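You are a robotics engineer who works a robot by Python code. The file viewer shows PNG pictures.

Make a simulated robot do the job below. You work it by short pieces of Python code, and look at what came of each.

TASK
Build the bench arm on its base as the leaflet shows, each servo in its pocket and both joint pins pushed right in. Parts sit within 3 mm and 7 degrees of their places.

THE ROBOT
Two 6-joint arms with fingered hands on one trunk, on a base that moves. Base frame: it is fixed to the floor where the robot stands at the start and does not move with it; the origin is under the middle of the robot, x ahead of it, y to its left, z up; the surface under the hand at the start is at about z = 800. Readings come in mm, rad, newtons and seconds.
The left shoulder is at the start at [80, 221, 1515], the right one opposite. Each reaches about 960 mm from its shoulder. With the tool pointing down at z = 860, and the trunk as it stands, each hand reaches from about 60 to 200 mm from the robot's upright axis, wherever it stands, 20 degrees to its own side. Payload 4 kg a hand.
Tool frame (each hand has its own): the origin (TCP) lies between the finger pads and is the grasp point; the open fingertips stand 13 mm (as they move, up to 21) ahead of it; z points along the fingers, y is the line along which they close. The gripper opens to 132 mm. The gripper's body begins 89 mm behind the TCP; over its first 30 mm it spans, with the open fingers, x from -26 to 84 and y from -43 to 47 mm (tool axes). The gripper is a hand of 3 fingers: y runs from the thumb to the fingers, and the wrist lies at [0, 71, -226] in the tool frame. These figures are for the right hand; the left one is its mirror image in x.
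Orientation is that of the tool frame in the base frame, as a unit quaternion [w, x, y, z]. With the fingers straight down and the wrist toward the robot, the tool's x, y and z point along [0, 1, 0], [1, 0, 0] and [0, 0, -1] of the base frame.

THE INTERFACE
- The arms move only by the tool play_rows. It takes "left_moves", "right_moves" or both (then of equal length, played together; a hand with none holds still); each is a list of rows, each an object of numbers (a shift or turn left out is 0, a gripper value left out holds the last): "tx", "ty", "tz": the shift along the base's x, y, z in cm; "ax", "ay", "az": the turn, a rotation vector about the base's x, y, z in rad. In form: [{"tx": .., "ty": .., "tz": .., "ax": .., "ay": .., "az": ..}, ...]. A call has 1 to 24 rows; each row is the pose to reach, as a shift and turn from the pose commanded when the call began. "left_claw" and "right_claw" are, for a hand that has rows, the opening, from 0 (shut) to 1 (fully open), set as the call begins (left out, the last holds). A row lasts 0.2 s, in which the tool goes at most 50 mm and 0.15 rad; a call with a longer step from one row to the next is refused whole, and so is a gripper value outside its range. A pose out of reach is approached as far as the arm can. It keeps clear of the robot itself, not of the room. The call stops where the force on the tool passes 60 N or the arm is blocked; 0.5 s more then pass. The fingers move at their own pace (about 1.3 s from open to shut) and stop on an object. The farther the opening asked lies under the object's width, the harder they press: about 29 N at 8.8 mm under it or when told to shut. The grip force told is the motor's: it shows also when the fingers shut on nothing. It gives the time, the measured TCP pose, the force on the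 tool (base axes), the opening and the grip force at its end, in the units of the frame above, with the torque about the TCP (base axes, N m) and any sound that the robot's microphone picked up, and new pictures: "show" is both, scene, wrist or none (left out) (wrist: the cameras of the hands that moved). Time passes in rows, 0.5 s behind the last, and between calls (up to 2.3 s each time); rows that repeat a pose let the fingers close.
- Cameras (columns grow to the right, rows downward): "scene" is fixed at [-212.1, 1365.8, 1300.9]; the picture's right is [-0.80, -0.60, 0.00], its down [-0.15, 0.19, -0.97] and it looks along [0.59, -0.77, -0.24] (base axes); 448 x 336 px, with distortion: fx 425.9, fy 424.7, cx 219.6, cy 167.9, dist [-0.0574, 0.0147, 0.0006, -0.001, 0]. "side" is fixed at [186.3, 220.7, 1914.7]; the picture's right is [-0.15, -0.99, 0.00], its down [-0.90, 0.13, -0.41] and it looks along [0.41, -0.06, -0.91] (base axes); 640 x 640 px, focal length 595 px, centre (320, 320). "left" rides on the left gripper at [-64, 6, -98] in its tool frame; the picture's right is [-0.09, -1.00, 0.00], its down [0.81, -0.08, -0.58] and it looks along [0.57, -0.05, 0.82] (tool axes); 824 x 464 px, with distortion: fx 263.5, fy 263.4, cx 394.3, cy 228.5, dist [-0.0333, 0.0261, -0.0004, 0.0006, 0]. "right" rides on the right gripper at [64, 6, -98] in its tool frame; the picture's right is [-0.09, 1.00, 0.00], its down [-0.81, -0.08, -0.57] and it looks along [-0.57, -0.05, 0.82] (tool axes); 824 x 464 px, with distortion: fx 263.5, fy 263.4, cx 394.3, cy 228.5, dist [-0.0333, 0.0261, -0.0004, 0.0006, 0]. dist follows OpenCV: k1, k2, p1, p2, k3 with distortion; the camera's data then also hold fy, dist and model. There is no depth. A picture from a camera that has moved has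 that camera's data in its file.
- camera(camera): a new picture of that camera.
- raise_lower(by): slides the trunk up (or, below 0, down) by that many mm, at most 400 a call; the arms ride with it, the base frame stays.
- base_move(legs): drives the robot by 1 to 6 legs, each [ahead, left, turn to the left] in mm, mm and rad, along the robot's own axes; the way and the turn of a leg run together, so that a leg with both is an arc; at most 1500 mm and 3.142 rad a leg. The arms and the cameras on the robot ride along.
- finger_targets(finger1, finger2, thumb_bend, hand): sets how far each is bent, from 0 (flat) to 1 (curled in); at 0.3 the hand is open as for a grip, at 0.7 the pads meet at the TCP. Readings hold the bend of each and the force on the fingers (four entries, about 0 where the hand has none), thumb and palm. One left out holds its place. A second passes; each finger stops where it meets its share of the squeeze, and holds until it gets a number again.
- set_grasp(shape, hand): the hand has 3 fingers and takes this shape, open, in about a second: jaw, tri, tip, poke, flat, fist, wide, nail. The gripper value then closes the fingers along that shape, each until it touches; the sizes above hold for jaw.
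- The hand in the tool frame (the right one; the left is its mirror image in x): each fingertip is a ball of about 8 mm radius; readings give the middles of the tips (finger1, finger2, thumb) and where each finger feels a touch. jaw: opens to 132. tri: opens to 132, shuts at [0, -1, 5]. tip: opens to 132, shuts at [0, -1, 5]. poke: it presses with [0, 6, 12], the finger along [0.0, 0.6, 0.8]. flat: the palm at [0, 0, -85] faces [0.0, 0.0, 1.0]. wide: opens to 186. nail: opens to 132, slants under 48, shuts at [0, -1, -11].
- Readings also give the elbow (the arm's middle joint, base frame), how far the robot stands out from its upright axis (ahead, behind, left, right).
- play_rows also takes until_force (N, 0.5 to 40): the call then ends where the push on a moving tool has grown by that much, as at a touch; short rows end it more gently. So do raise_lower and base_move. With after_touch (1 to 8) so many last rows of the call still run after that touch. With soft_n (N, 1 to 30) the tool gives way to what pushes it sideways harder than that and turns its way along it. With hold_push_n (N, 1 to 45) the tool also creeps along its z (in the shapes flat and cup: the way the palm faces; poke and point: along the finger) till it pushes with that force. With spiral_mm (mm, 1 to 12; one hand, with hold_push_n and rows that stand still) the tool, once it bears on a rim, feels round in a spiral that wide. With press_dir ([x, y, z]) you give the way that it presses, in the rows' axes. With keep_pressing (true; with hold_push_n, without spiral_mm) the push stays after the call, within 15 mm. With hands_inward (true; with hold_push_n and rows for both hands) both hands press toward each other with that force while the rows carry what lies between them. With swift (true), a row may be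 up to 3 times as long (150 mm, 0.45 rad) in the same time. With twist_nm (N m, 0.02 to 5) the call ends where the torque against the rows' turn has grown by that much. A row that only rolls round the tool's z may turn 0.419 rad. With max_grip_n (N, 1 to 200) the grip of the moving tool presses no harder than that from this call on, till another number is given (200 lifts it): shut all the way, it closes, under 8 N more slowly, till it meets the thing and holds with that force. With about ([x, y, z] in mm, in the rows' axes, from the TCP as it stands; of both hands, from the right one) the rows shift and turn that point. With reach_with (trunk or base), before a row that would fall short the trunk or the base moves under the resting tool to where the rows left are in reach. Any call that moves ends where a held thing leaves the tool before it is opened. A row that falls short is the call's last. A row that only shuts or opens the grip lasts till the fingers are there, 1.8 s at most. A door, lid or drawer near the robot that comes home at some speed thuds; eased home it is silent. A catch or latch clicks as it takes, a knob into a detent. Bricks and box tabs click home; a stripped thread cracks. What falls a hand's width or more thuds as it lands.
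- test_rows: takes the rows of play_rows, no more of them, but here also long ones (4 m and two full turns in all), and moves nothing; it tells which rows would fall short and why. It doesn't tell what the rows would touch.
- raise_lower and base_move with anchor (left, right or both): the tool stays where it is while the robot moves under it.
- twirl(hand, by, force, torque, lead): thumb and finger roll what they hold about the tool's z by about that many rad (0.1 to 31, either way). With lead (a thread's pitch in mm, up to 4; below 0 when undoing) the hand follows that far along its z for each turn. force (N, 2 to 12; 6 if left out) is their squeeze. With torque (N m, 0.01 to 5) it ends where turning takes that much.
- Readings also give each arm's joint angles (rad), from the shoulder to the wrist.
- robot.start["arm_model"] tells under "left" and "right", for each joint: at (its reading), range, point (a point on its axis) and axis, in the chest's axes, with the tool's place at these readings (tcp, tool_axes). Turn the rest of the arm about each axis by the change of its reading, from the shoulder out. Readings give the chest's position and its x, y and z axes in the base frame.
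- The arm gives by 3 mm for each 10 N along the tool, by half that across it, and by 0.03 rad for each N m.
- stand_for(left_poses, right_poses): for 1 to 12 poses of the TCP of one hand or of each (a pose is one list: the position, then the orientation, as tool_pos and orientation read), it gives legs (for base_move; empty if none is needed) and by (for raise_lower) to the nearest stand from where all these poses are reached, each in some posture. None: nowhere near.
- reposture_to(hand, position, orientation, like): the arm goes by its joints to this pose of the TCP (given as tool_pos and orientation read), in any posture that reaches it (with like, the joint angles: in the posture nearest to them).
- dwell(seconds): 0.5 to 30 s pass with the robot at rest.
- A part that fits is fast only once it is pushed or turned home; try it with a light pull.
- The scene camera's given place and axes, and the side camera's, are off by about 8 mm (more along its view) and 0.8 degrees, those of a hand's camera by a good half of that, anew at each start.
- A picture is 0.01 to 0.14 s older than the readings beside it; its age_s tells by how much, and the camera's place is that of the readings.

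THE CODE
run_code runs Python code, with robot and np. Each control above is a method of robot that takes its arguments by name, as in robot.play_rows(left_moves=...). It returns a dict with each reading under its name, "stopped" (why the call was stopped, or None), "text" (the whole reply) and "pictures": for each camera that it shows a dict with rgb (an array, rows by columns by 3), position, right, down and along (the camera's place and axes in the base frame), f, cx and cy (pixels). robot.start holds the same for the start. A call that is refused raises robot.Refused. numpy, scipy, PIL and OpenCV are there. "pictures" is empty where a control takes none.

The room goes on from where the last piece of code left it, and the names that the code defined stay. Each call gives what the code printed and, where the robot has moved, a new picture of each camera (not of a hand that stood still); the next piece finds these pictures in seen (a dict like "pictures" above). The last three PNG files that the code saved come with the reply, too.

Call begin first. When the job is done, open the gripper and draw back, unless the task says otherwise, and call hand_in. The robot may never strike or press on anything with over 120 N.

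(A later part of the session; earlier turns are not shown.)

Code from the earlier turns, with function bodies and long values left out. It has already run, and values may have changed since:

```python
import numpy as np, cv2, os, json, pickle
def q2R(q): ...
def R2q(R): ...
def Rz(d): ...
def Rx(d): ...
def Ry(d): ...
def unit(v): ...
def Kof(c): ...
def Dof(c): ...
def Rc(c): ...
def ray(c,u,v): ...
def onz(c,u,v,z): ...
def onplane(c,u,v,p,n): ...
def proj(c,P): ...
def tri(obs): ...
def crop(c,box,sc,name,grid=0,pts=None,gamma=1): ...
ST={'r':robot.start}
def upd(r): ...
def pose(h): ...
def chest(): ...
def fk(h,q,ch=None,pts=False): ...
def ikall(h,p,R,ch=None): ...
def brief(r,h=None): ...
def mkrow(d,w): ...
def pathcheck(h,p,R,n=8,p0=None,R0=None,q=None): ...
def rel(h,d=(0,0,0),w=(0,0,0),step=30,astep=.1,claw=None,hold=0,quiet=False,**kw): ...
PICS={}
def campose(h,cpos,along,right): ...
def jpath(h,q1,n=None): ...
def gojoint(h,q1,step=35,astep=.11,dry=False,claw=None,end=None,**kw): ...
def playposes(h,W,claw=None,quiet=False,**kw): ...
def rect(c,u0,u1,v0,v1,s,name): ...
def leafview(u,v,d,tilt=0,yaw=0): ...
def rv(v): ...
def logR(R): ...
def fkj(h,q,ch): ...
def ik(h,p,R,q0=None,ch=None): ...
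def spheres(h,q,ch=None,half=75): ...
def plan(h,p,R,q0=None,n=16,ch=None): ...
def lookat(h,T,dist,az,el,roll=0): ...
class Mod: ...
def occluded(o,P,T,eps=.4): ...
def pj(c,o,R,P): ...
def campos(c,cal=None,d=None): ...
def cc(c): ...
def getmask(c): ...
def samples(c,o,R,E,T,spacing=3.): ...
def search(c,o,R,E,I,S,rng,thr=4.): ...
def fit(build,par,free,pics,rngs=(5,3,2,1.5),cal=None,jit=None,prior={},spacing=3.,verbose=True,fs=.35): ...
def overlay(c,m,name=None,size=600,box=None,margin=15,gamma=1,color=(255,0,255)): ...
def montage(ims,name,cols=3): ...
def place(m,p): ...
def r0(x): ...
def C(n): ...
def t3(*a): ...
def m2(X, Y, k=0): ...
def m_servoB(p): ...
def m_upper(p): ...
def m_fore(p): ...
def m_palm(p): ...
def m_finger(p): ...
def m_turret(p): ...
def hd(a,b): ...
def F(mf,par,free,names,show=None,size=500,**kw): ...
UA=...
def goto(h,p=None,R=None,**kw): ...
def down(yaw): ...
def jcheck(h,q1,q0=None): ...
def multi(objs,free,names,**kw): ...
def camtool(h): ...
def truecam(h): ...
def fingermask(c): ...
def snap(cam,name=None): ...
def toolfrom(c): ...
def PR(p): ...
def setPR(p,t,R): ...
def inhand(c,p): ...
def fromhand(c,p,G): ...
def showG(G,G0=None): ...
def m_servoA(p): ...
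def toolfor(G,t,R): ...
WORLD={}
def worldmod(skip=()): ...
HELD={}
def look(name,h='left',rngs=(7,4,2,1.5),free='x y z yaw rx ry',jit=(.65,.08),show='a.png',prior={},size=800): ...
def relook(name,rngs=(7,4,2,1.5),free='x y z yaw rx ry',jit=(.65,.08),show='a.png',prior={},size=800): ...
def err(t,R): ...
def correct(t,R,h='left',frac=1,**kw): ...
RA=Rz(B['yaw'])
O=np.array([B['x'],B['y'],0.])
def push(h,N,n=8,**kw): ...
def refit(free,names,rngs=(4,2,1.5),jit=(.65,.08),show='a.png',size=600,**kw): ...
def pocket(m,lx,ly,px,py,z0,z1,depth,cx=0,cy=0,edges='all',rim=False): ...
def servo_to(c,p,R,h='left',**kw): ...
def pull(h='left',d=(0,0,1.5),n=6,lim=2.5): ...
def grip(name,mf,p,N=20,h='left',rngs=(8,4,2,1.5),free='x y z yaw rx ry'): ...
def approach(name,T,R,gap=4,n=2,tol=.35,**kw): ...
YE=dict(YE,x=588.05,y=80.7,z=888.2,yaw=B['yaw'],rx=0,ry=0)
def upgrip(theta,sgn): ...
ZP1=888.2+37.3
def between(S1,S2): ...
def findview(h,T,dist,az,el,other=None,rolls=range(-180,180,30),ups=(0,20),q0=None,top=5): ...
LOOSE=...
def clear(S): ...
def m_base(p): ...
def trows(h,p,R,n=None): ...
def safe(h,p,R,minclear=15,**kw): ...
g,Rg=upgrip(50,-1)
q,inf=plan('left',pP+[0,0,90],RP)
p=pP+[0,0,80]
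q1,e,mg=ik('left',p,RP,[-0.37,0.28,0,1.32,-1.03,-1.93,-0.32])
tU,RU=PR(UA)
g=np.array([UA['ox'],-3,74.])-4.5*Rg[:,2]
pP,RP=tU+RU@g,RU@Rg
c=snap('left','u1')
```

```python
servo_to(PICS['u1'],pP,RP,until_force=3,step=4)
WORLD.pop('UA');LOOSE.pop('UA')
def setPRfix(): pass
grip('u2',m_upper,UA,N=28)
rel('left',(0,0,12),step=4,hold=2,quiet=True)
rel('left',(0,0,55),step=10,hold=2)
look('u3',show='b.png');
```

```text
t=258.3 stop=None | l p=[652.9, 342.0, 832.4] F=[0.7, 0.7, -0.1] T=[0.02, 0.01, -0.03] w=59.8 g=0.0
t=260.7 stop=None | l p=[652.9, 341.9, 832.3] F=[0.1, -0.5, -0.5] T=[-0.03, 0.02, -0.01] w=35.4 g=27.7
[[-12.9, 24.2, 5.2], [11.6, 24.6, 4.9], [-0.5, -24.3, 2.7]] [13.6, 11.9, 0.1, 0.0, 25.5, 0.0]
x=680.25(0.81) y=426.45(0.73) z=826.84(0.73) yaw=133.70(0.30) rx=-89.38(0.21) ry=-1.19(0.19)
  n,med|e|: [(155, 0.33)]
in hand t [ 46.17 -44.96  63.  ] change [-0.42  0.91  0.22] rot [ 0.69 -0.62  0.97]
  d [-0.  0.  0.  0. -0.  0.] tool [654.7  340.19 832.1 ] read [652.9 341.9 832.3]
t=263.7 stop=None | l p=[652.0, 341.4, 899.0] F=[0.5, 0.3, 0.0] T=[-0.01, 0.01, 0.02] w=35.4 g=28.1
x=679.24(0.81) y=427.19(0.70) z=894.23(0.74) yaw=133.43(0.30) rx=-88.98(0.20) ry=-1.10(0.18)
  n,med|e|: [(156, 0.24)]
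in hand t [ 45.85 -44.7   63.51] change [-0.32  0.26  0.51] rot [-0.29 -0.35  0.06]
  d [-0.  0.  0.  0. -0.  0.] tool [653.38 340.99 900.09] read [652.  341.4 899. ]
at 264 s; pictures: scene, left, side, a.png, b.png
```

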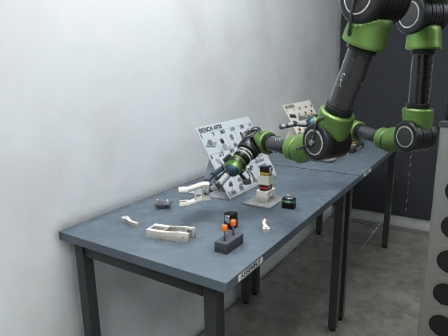

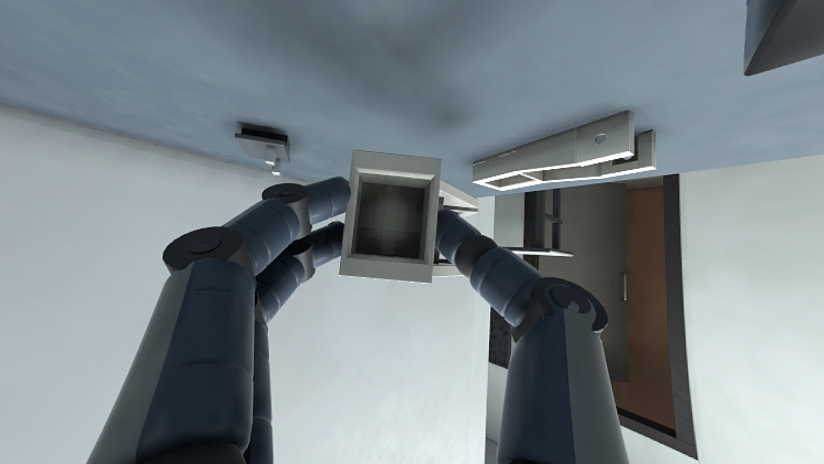

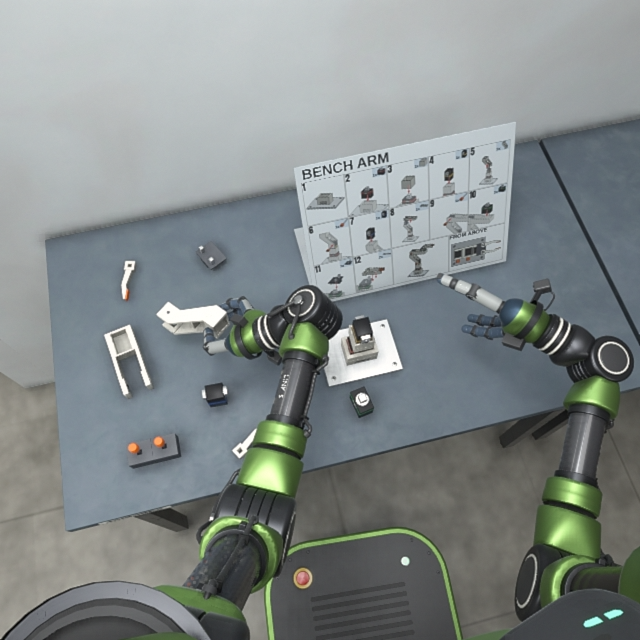

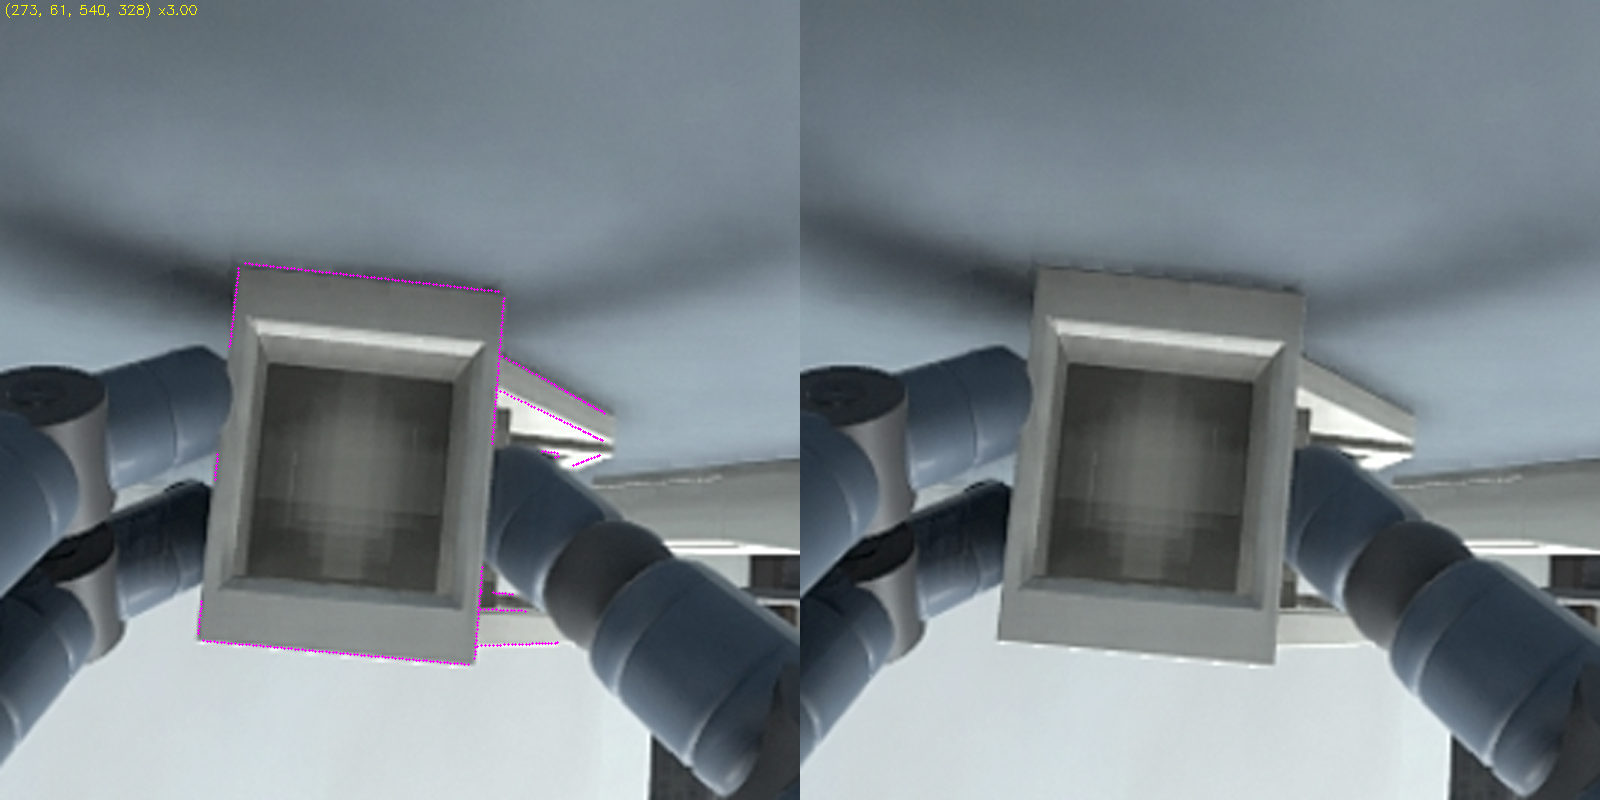

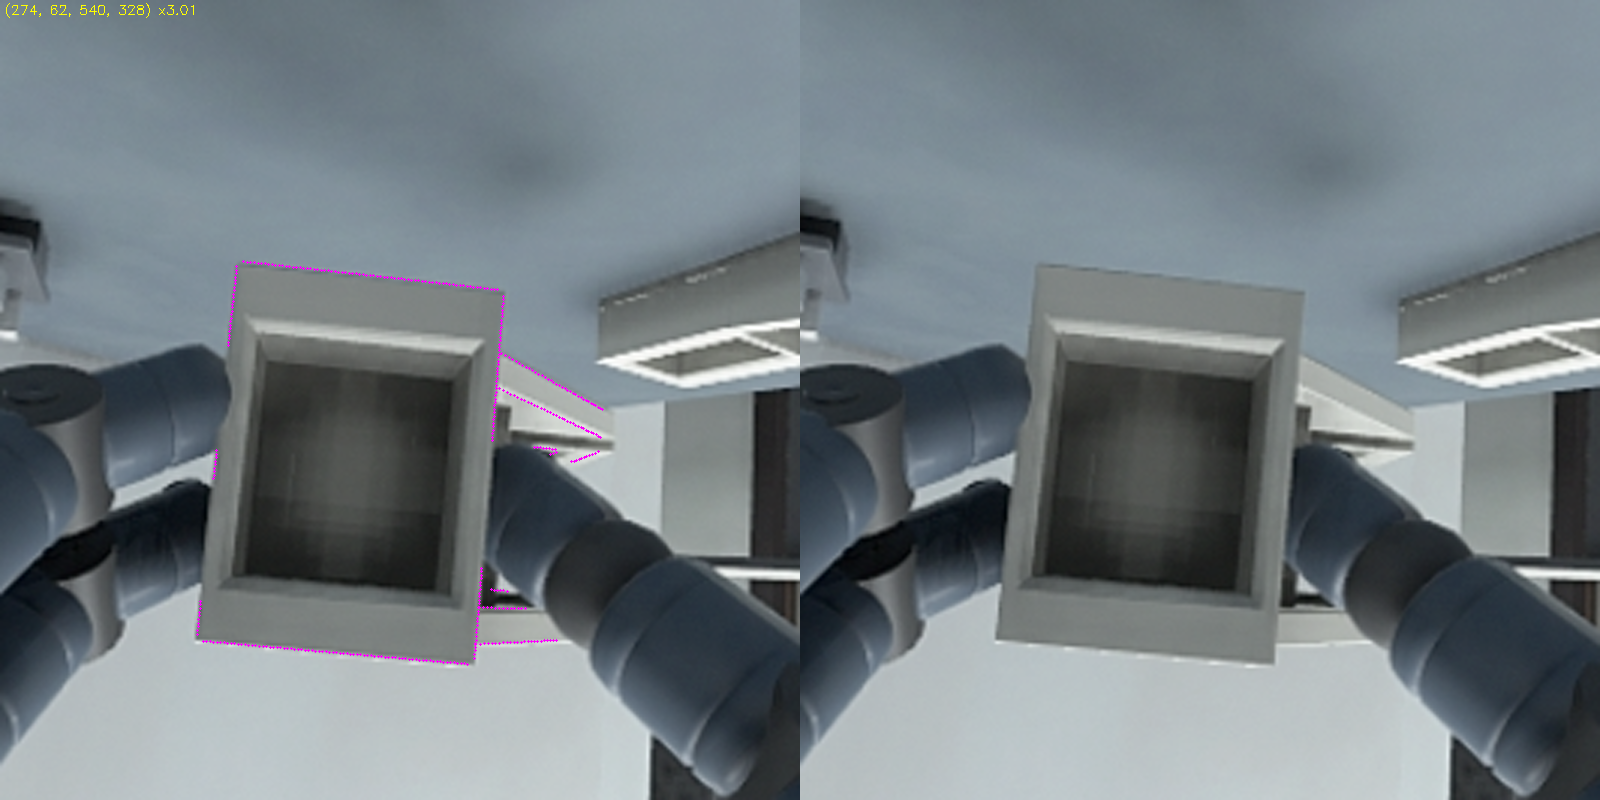

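```python
_spheres=spheres if '_spheres' not in globals() else _spheres
CARRY={'on':None}
def spheres(h,q,ch=None,half=None):
    if half is None: half=max(20,ST['r'][h+'_gripper_width']/2+9)
    S=_spheres(h,q,ch,half)
    if CARRY['on']==h:
        p,R=fk(h,q,ch);G=HELD['G'];V=np.unique(HELD['mf'](HELD['p']).arr()[0].reshape(-1,3).round(),axis=0)
        from scipy.spatial import ConvexHull
        V=V[ConvexHull(V).vertices]
        S+=[(p+R@(G[0]+G[1]@v),2) for v in V]
    return S
CARRY['on']='left'
p,R=toolfor(HELD['G'],O+RA@[-120,0,0]+[0,0,1000],RA)
q1,e,mg=ik('left',p,R,[-0.49,-0.03,0,2.04,0.32,-1.14,1.9]);print(p,q1,e,mg)
cl=jcheck('left',q1)
for a,b in jpath('left',q1)[::25]: print(a,a+b@HELD['G'][0])
if cl>25:
    gojoint('left',q1,end=(p,R),step=25,astep=.08)
    p,R=toolfor(HELD['G'],O+[0,0,ZP1+60],RA)
    safe('left',p,R,step=20,hold=2)
    look('u4')
```

```text
[ 568.51  244.17 1078.15] [-0.16 -0.09  0.    2.34  0.52 -1.44  1.74] 0.005247003132865613 0.23024435814519695
jpath min [568.5  244.16 902.67] max [ 665.31  339.36 1078.16] clear 36 FA
[650.34 339.36 902.67] [676.23 425.56 897.02]
[660.55 333.   912.69] [678.64 419.17 893.21]
[665.16 328.03 929.08] [676.24 409.99 893.12]
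[663.49 323.82 949.1 ] [669.38 396.09 895.46]
[655.57 318.51 970.63] [658.8  375.02 900.41]
[641.92 309.62 992.92] [645.11 344.72 909.9 ]
[ 623.03  294.86 1016.78] [628.12 304.37 927.24]
[ 598.86  272.94 1044.33] [606.5  255.09 956.25]
[ 568.5   244.16 1078.16] [ 577.65  200.09 1000.01]
t=271.4 stop=None | l p=[571.0, 244.9, 1077.6] F=[-1.4, 0.2, -0.1] T=[0.04, 0.02, 0.0] w=35.4 g=27.9
t=273.3 stop=None | l p=[578.0, 124.3, 1063.5] F=[-0.1, 0.6, -0.5] T=[0.05, 0.01, 0.0] w=35.3 g=27.5
x=585.58(0.29) y=78.86(0.40) z=986.72(0.62) yaw=-84.45(0.16) rx=-0.44(0.16) ry=-0.14(0.23)
  n,med|e|: [(284, 0.16)]
in hand t [ 45.86 -45.35  63.14] change [ 0.01 -0.65 -0.38] rot [-0.6   0.41 -0.45]
  d [ 0.16 -0.29 -0.04 -0.02 -0.02  0.02] tool [ 576.7   124.06 1064.33] read [ 578.   124.3 1063.5]
at 273 s; pictures: scene, left, side, a.png
```

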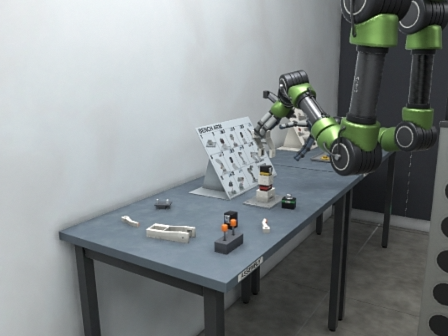

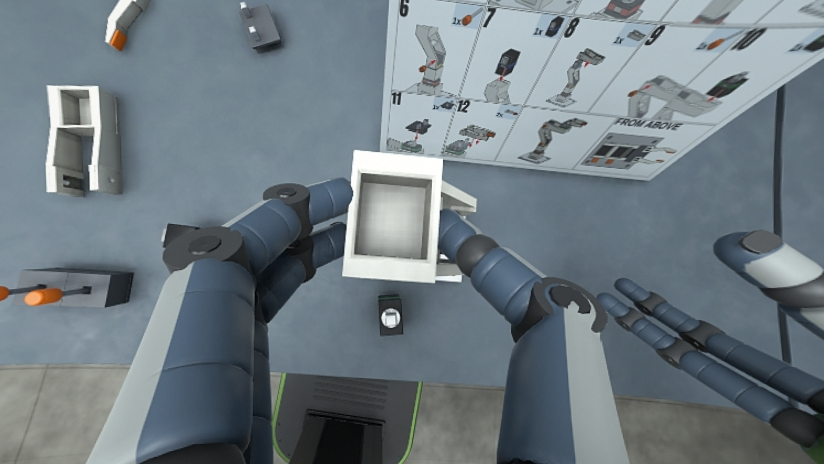

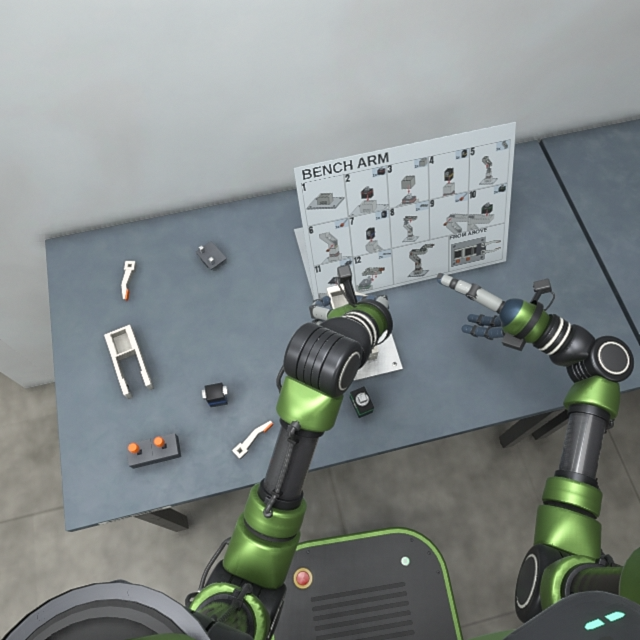

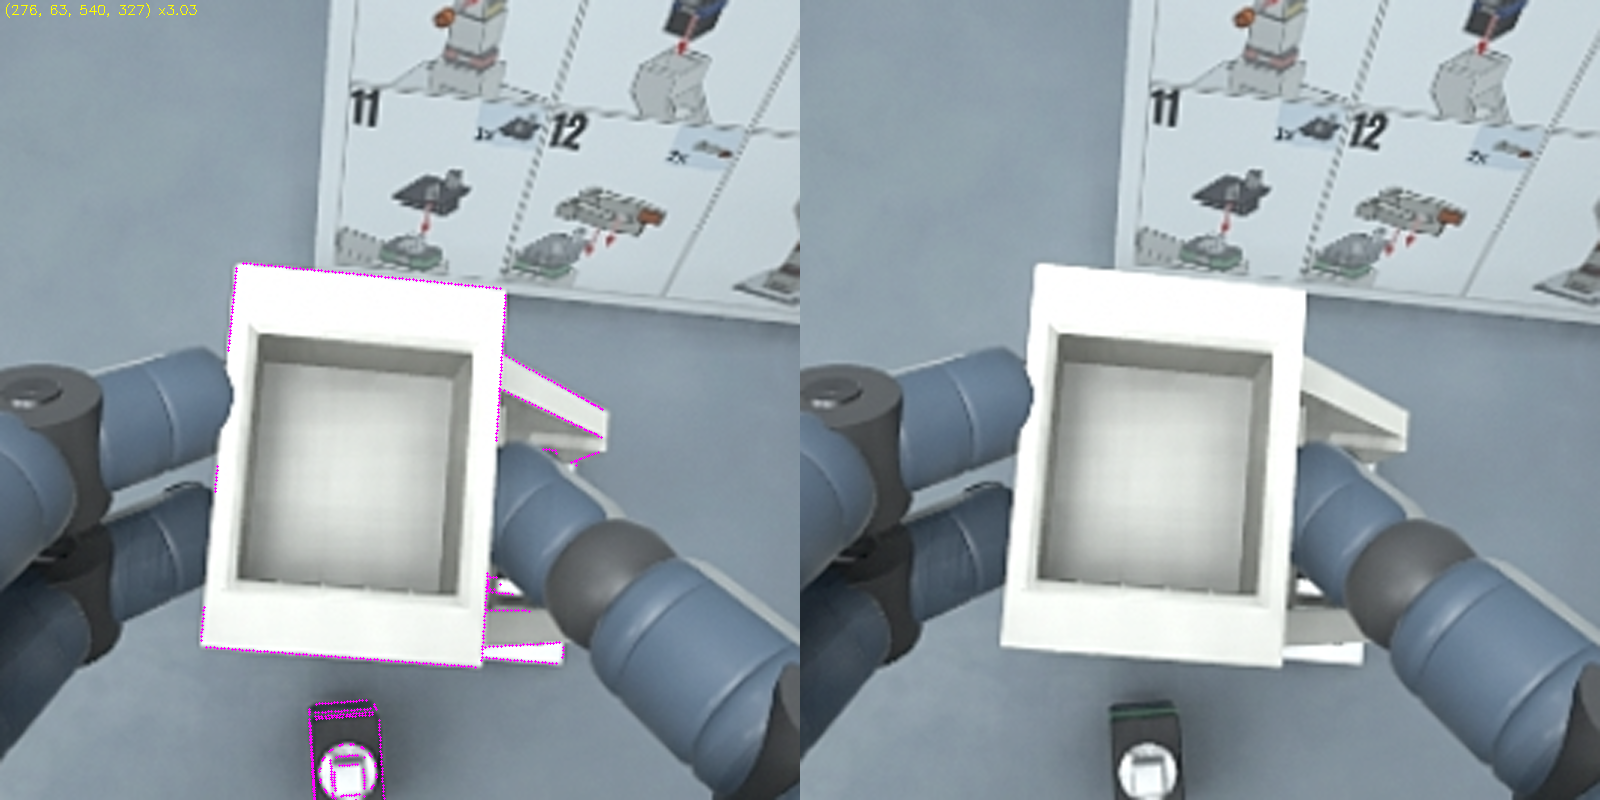

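```python
def look2(name,rngs=(6,4,2,1.5),free='x y z yaw rx ry',jit=(.65,.08),show='a.png',h='left',size=780,take=True,prior={},extra=''):
    o='right' if h=='left' else 'left'
    if take: snap(h,name);snap(o,name+'o')
    c,c2=PICS[name],PICS[name+'o']; W=worldmod(); mf,p,G=HELD['mf'],HELD['p'],HELD['G']
    p=fromhand(c,p,G); loc=mf(p)
    def build(q):
        M=place(mf(q) if extra else loc,q); M.E=M.E+W.E; M.T=M.T+W.T; return M
    p=fit(build,p,(free+' '+extra).split(),[c,c2],rngs=rngs,jit=jit,prior=prior)
    G1=inhand(c,p); showG(G1,G); HELD.update(p=p,G=G1,c=c)
    print('  d',c.get('d'),c2.get('d'),'tool',toolfrom(c)[0])
    if show:
        ims=[]
        for k in(c,c2):
            o_,R=campos(k); uv=pj(k,o_,R,place(loc,p).arr()[0].reshape(-1,3)); ct=(uv.min(0)+uv.max(0))/2; w=int(min(464,max(uv.max(0)-uv.min(0))+110))
            x0=int(np.clip(ct[0]-w/2,0,824-w));y0=int(np.clip(ct[1]-w/2,0,464-w))
            ims.append(overlay(k,build(p),box=(x0,y0,x0+w,y0+w),size=size,gamma=.8))
        montage(ims,show)
    return p
OY=np.array([YE['x'],YE['y'],0]);ZP1=YE['z']+YE['zh']
correct(OY+[0,0,ZP1+38],RA)
p,R=lookat('right',O+[0,0,945],205,238,12,85)
q,inf=plan('right',p,R);print(q,inf,between(spheres('right',q),spheres('left',ST['r']['left_joint angles'])))
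safe('right',p,R,hold=2)
look2('u5');err(OY+[0,0,ZP1+38],RA);
```

```text
to target: world [  2.52   1.74 -23.06] assembly XYZ [ -1.51   2.66 -23.06] rot deg (assembly) [ 0.44  0.14 -0.6 ]
t=274.5 stop=None | l p=[580.5, 126.9, 1041.1] F=[0.3, 0.2, -0.2] T=[0.02, -0.01, -0.01] w=35.3 g=28.6
[ 0.05 -0.36  0.    1.56  2.51 -1.11  0.36] {'err': 0.0, 'margin': 0.35, 'j5': np.float64(1.1), 'dj': np.float64(0.09), 'clear': (51, 'tower')} 44.993459174947844
t=276.1 stop=None | r p=[542.4, 4.5, 960.5] F=[-0.5, 0.8, -0.5] T=[0.02, -0.01, 0.06] w=131.8 g=0.1
x=590.49(0.20) y=83.11(0.31) z=963.46(0.23) yaw=-84.90(0.12) rx=0.72(0.14) ry=1.05(0.19)
  n,med|e|: [(316, 0.19), (664, 0.32)]
in hand t [ 45.08 -44.    63.39] change [-0.78  1.35  0.25] rot [-0.73 -0.95  0.49]
  d [ 1.08 -1.08 -1.18 -0.08  0.08  0.02] [ 0.21  0.87 -0.02  0.05 -0.1  -0.02] tool [ 581.16  126.53 1041.01]
  to target: world [-2.39 -2.51  0.2 ] assembly XYZ [ 2.29 -2.6   0.2 ] rot deg (assembly) [-0.71 -1.05 -0.15]
at 276 s; pictures: scene, right, left, side, a.png
```

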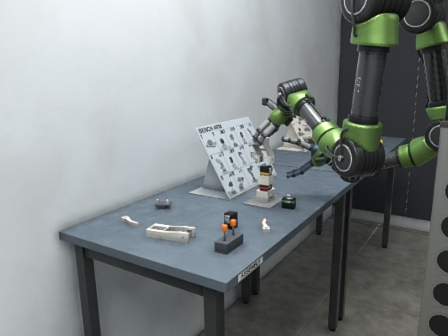

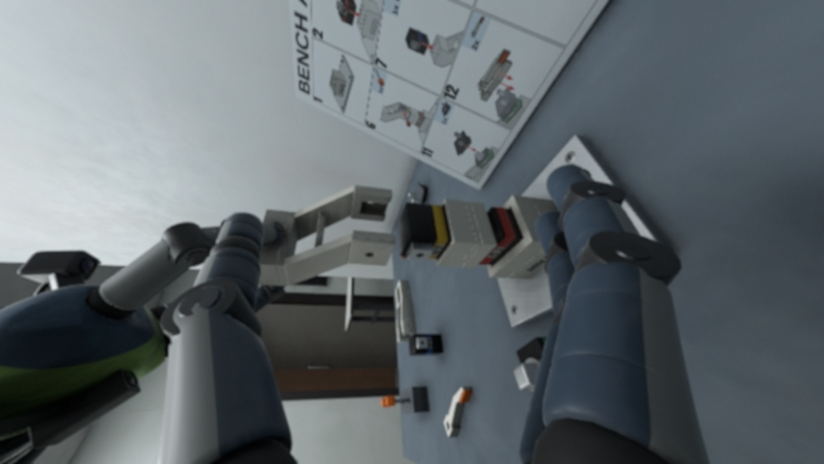

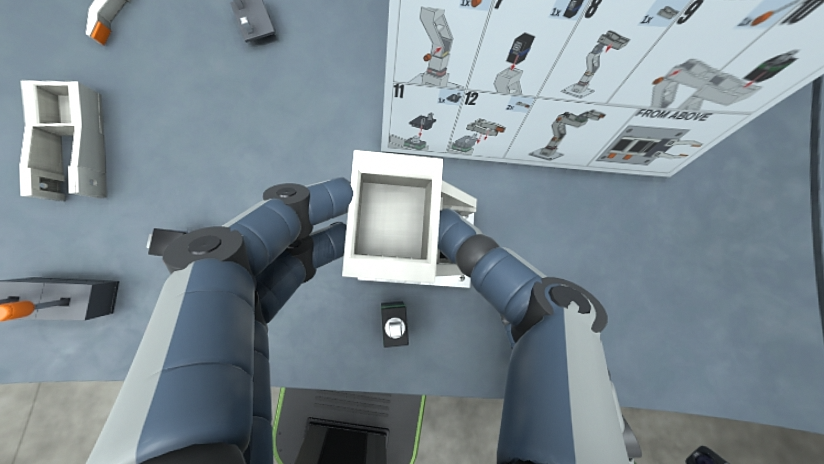

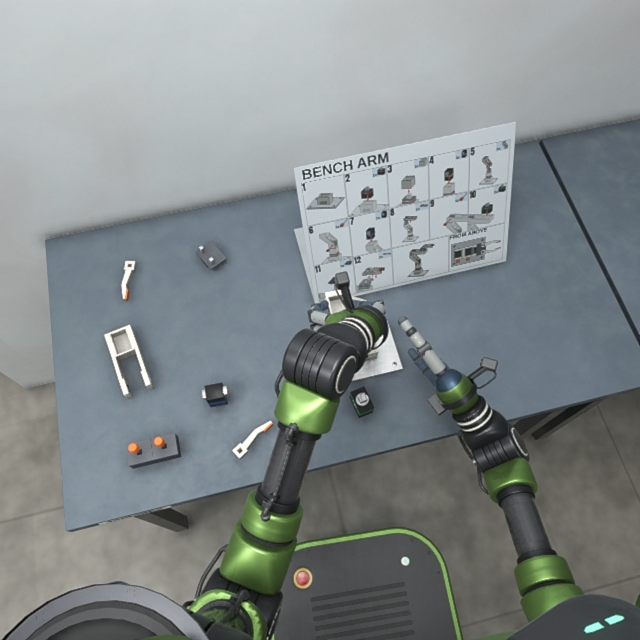

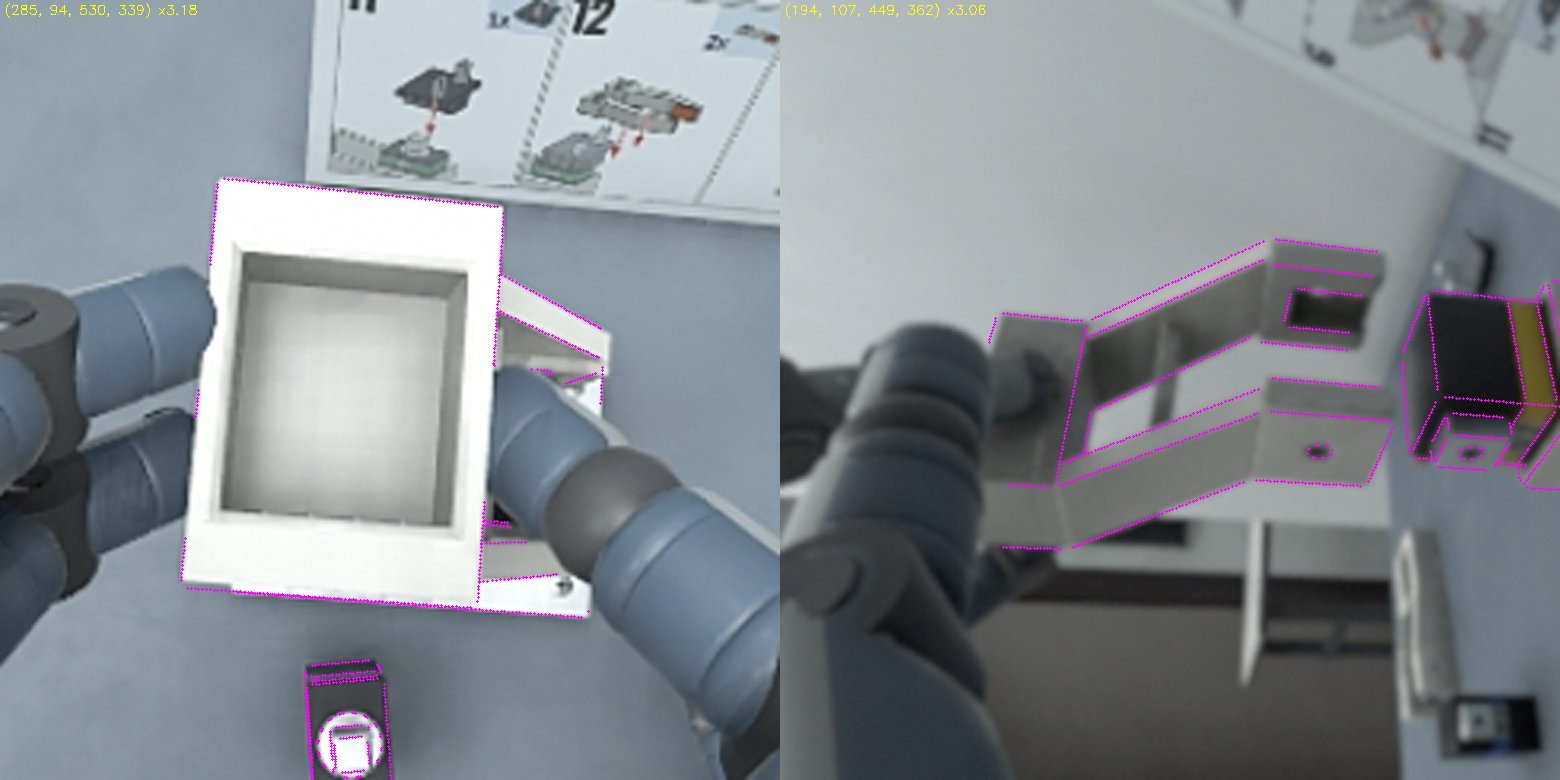

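```python
PICS['u4'].pop('d');HELD['G']=(np.array([45.86,-45.35,63.14]),HELD['G'][1]);HELD['G']=(HELD['G'][0],rv(np.radians([.73,.95,-.49]))@HELD['G'][1])
relook('u4',rngs=(3,2,1.5),show=None);GU=HELD['G']
c=PICS['u5'];c.pop('d');c['mask']=list(c['mask'])+[np.array([(352,272),(480,272),(480,295),(352,295)])]
PICS['u5o'].pop('d')
p=fromhand(c,HELD['p'],GU);W=worldmod()
def bld(q):
    M=place(m_upper(q),q);M.E=M.E+W.E;M.T=M.T+W.T;return M
p1=fit(bld,p,['x','y','z'],[PICS['u5o']],rngs=(5,3,2),jit=(.65,.08));print(PR(p)[0])
look2('u5',take=False,rngs=(3,2,1.5));err(OY+[0,0,ZP1+38],RA);
```

```text
x=585.57(0.29) y=78.83(0.40) z=986.73(0.62) yaw=-84.45(0.15) rx=-0.46(0.16) ry=-0.16(0.23)
  n,med|e|: [(284, 0.15)]
in hand t [ 45.87 -45.38  63.11] change [ 0.01 -0.03 -0.03] rot [ 0.01  0.02 -0.01]
  d [ 0.17 -0.29 -0.04 -0.02 -0.02  0.01] tool [ 576.71  124.06 1064.33] read [ 578.   124.3 1063.5]
x=591.18(0.34) y=83.67(0.52) z=962.95(0.22)
  n,med|e|: [(681, 0.3)]
[589.03  82.99 964.32]
x=590.79(0.25) y=83.25(0.36) z=962.86(0.25) yaw=-84.83(0.14) rx=0.50(0.18) ry=1.05(0.23)
  n,med|e|: [(243, 0.21), (664, 0.3)]
in hand t [ 45.68 -44.09  64.54] change [-0.19  1.29  1.43] rot [-0.79 -0.7   0.48]
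  d [ 0.88 -0.84 -0.53 -0.09  0.02  0.04] [ 0.39  0.91 -0.09  0.06 -0.07 -0.01] tool [ 581.08  126.75 1041.66]
  to target: world [-2.69 -2.65  0.8 ] assembly XYZ [ 2.4  -2.91  0.8 ] rot deg (assembly) [-0.5  -1.05 -0.22]
at 276 s; pictures: a.png
```

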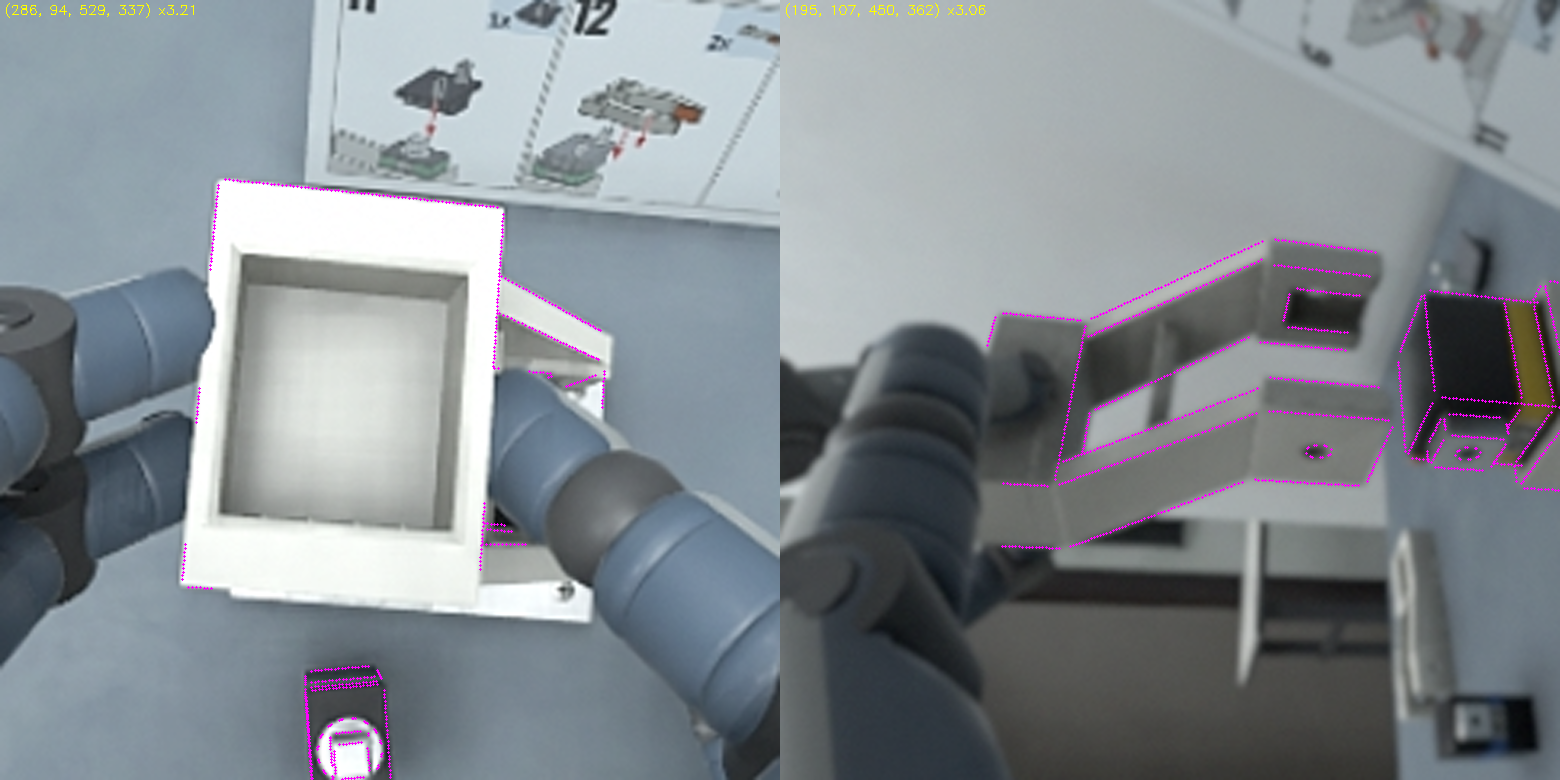

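```python
correct(OY+[0,0,ZP1+32],RA)
look2('u6',rngs=(3,2,1.5),show=None);err(OY+[0,0,ZP1+32],RA)
p,R=lookat('right',O+[0,0,945],200,285,10,100)
q,inf=plan('right',p,R);print(q,inf,between(spheres('right',q),spheres('left',ST['r']['left_joint angles'])))
safe('right',p,R,hold=2);snap('right','u6b')
def multiheld(names,rngs=(3,2,1.5),free='x y z yaw rx ry',extra='',show='a.png',size=780,prior={}):
    W=worldmod(); mf,p=HELD['mf'],HELD['p']; loc=mf(p)
    def build(q):
        M=place(mf(q) if extra else loc,q); M.E=M.E+W.E; M.T=M.T+W.T; return M
    p=fit(build,p,(free+' '+extra).split(),[PICS[n] for n in names],rngs=rngs,jit=(.65,.08),prior=prior)
    G1=inhand(HELD['c'],p); showG(G1,HELD['G']); HELD.update(p=p,G=G1)
    if show:
        ims=[]
        for n in names:
            k=PICS[n];o_,R=campos(k); uv=pj(k,o_,R,place(loc,p).arr()[0].reshape(-1,3)); ct=(uv.min(0)+uv.max(0))/2; w=int(min(464,max(uv.max(0)-uv.min(0))+130))
            x0=int(np.clip(ct[0]-w/2,0,824-w));y0=int(np.clip(ct[1]-w/2,0,464-w))
            ims.append(overlay(k,build(p),box=(x0,y0,x0+w,y0+w),size=size,gamma=.8))
        montage(ims,show,2)
multiheld(['u6b','u6o','u6'],rngs=(4,2,1.5));err(OY+[0,0,ZP1+32],RA);
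```

```text
to target: world [-2.69 -2.65 -5.2 ] assembly XYZ [ 2.4  -2.91 -5.2 ] rot deg (assembly) [-0.5  -1.05 -0.22]
t=277.4 stop=None | l p=[579.1, 125.8, 1034.6] F=[0.5, -0.3, -0.6] T=[0.0, 0.04, 0.0] w=35.3 g=27.8
x=586.87(0.21) y=78.97(0.32) z=957.54(0.21) yaw=-85.51(0.12) rx=-0.21(0.14) ry=-0.47(0.18)
  n,med|e|: [(303, 0.16), (680, 0.33)]
in hand t [ 45.81 -44.93  63.52] change [ 0.13 -0.84 -1.02] rot [ 0.53  0.49 -0.31]
  d [-0.45 -0.44 -0.03 -0.06  0.11  0.05] [ 0.8  -0.23  0.08  0.02 -0.04 -0.1 ] tool [ 578.48  124.73 1034.93]
  to target: world [1.23 1.63 0.11] assembly XYZ [-1.52  1.37  0.11] rot deg (assembly) [0.21 0.47 0.45]
[ 0.3   0.2   0.    1.06  2.01 -1.69  1.23] {'err': 0.0, 'margin': 0.32, 'j5': np.float64(1.16), 'dj': np.float64(0.09), 'clear': (46, 'tower')} 56.269074976027966
t=280.0 stop=None | r p=[613.6, 1.0, 956.8] F=[0.3, 0.2, -0.4] T=[0.0, -0.02, -0.02] w=131.8 g=0.1
x=586.09(0.11) y=78.33(0.19) z=957.87(0.17) yaw=-85.48(0.11) rx=-0.43(0.11) ry=-0.77(0.13)
  n,med|e|: [(811, 0.36), (683, 0.37), (302, 0.16)]
in hand t [ 45.9  -45.39  62.98] change [ 0.09 -0.46 -0.54] rot [ 0.22  0.32 -0.24]
  to target: world [ 2.01  2.27 -0.21] assembly XYZ [-2.09  2.19 -0.21] rot deg (assembly) [0.43 0.77 0.43]
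at 280 s; pictures: scene, right, left, side, a.png
```

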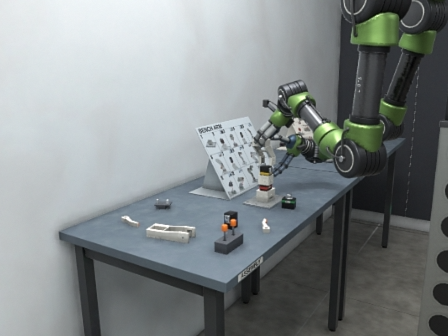

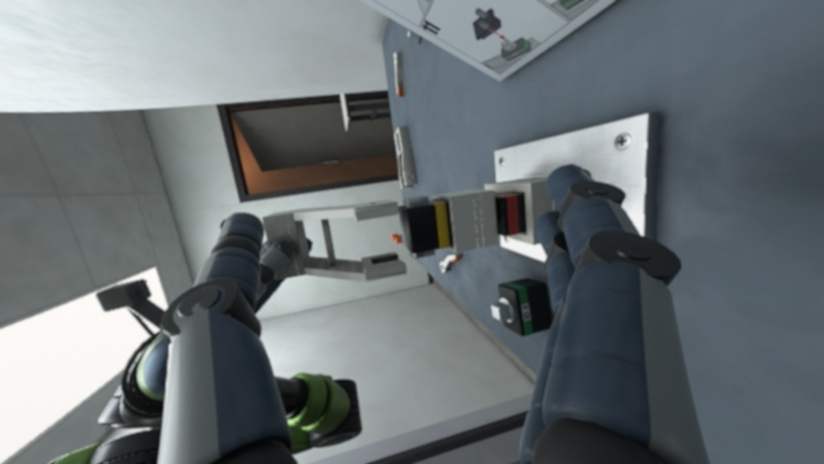

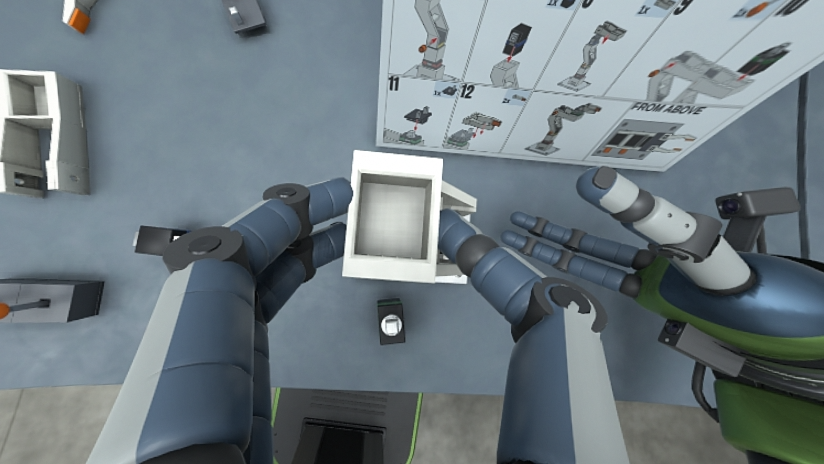

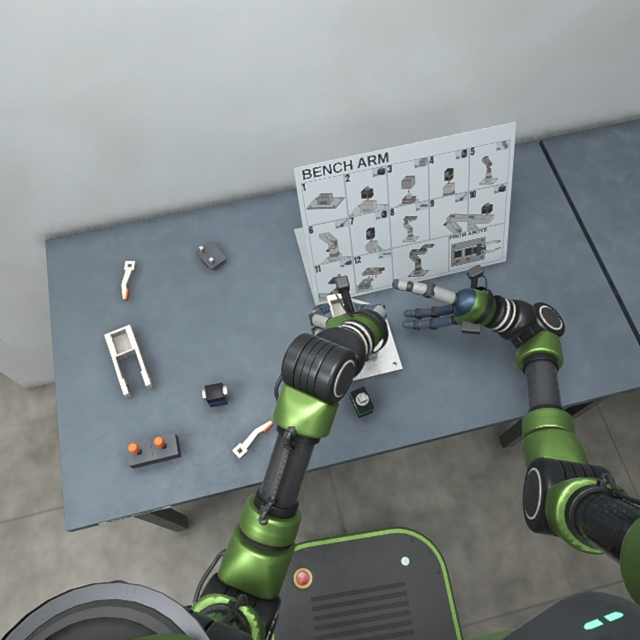

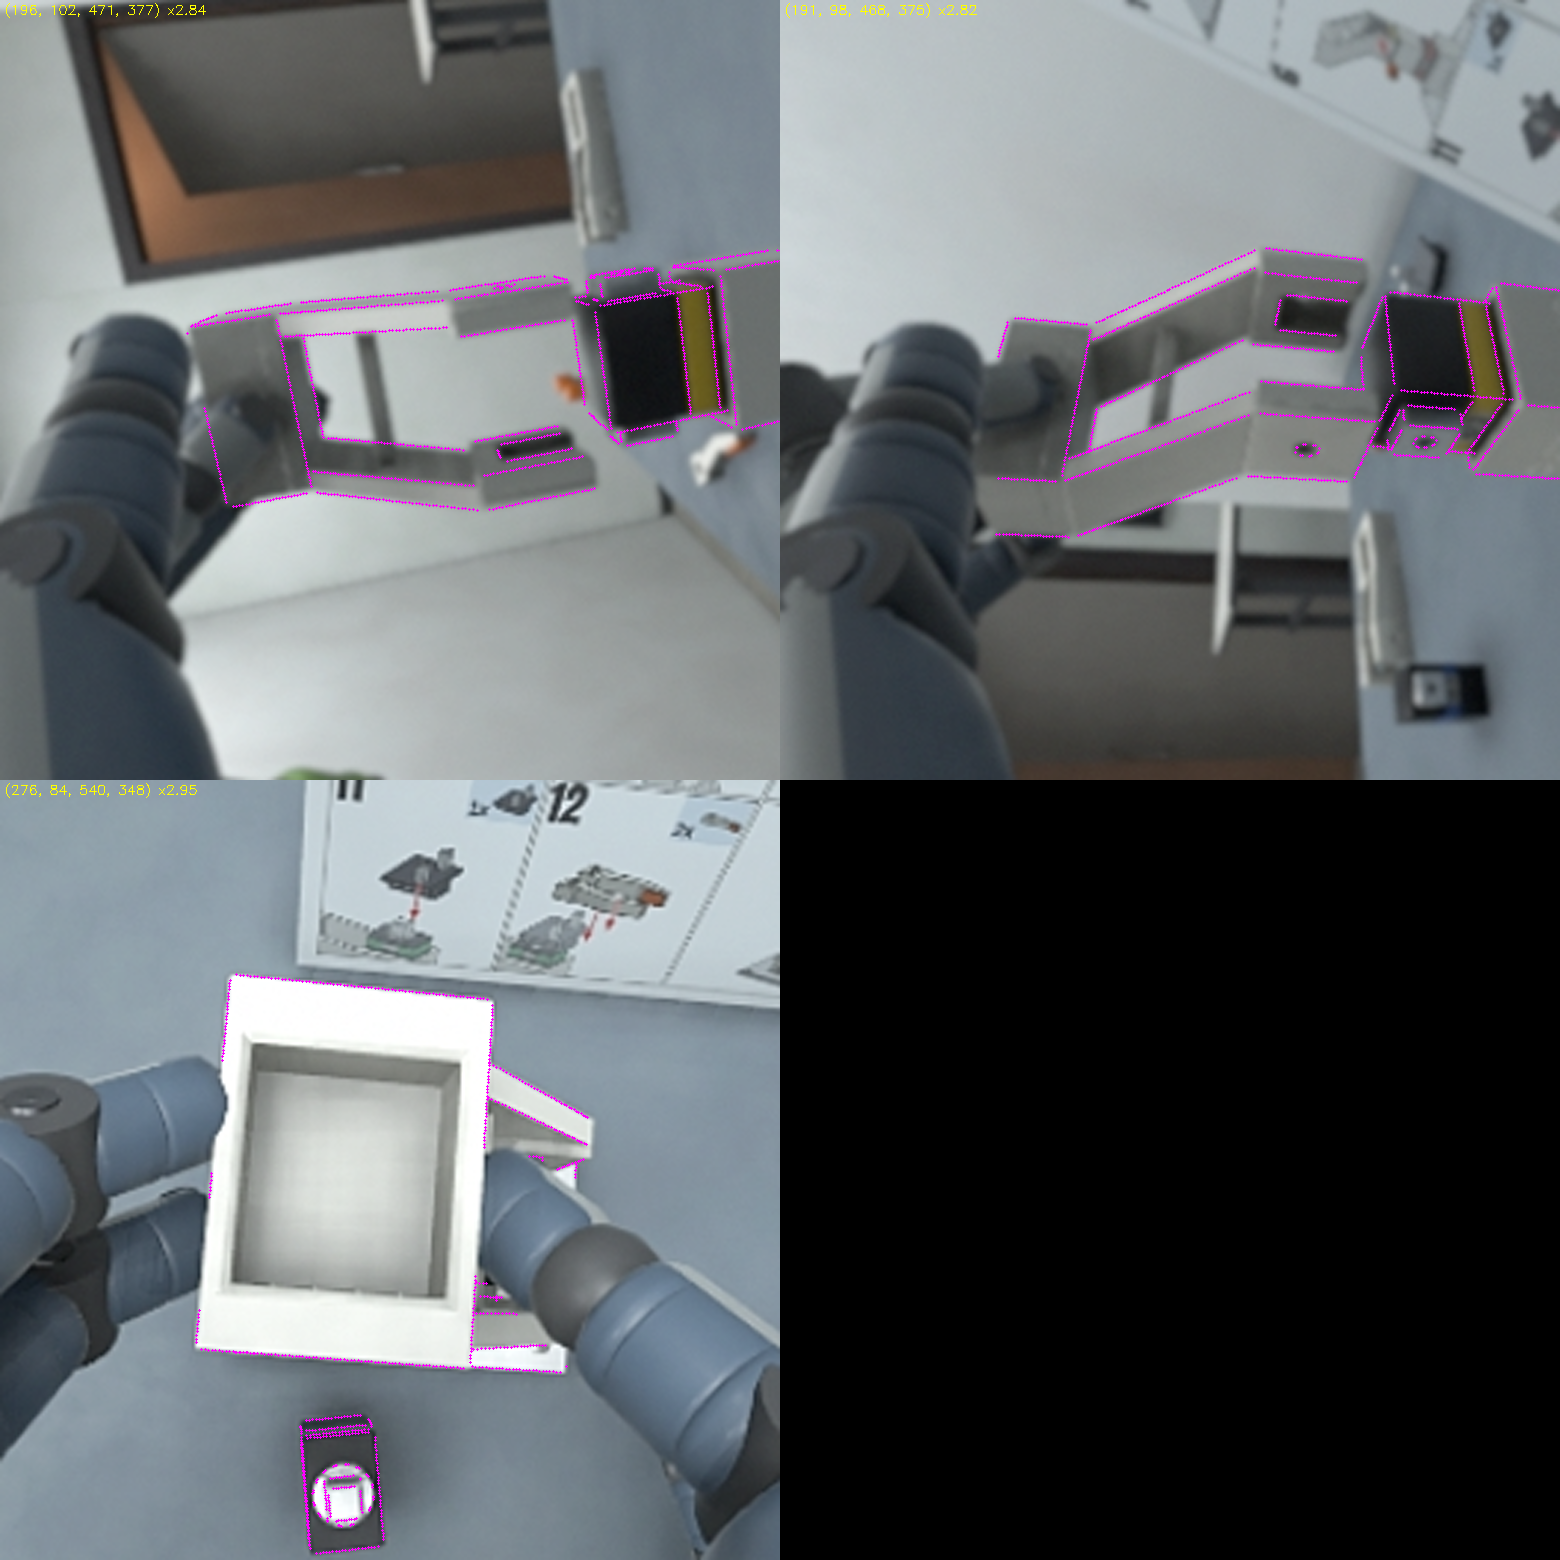

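```python
GU=HELD['G']
def lookfix(name,G,h='left',rngs=(4,2,1.5),show='a.png',obs=True,size=780,take=True):
    """part rigidly in the hand: fit only the two cameras' small pose errors"""
    o='right' if h=='left' else 'left'
    if take:
        snap(h,name)
        if obs: snap(o,name+'o')
    c=PICS[name];c2=PICS[name+'o'];W=worldmod();mf=HELD['mf'];p=fromhand(c,HELD['p'],G);loc=mf(p)
    def build(q):
        M=place(loc,q);M.E=M.E+W.E;M.T=M.T+W.T;return M
    p0=p
    p=fit(build,p,['x','y','z','yaw','rx','ry'],[c2],rngs=rngs,jit=(.65,.08),prior=dict(x=.8,y=.8,z=.8,yaw=.12,rx=.12,ry=.12))
    print('  by reading',PR(p0)[0],'by observer',PR(p)[0])
    o_,R_=campos(c);t,R=PR(p);RR=R@G[1].T;tp=t-RR@G[0];tp0,RR0=toolfrom(c)
    c['d']=np.r_[tp-tp0,0,0,0]
    HELD.update(p=p,G=G,c=c)
    if show:
        k=c2;o_,R=campos(k); uv=pj(k,o_,R,place(loc,p).arr()[0].reshape(-1,3)); ct=(uv.min(0)+uv.max(0))/2; w=int(min(464,max(uv.max(0)-uv.min(0))+130))
        x0=int(np.clip(ct[0]-w/2,0,824-w));y0=int(np.clip(ct[1]-w/2,0,464-w))
        montage([overlay(k,build(p),box=(x0,y0,x0+w,y0+w),size=size,gamma=.8),crop(k,(x0,y0,x0+w,y0+w),size/w,None,gamma=.8)],show)
    return p
correct(OY+[0,0,ZP1+31],RA,hold=2)
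lookfix('u7',GU);err(OY+[0,0,ZP1+31],RA);
```

```text
to target: world [ 2.01  2.27 -1.21] assembly XYZ [-2.09  2.19 -1.21] rot deg (assembly) [0.43 0.77 0.43]
t=280.6 stop=None | l p=[578.8, 125.3, 1033.3] F=[-0.2, -0.9, 0.0] T=[0.05, 0.03, 0.0] w=35.3 g=28.1
x=587.66(0.18) y=81.63(0.45) z=956.94(0.25) yaw=-84.88(0.10) rx=-0.18(0.10) ry=0.00(0.11)
  n,med|e|: [(812, 0.33)]
  by reading [588.19  80.78 955.82] by observer [587.66  81.63 956.94]
  to target: world [ 0.44 -1.03 -0.28] assembly XYZ [ 1.06  0.35 -0.28] rot deg (assembly) [ 0.18 -0.   -0.18]
at 281 s; pictures: scene, side, a.png
```

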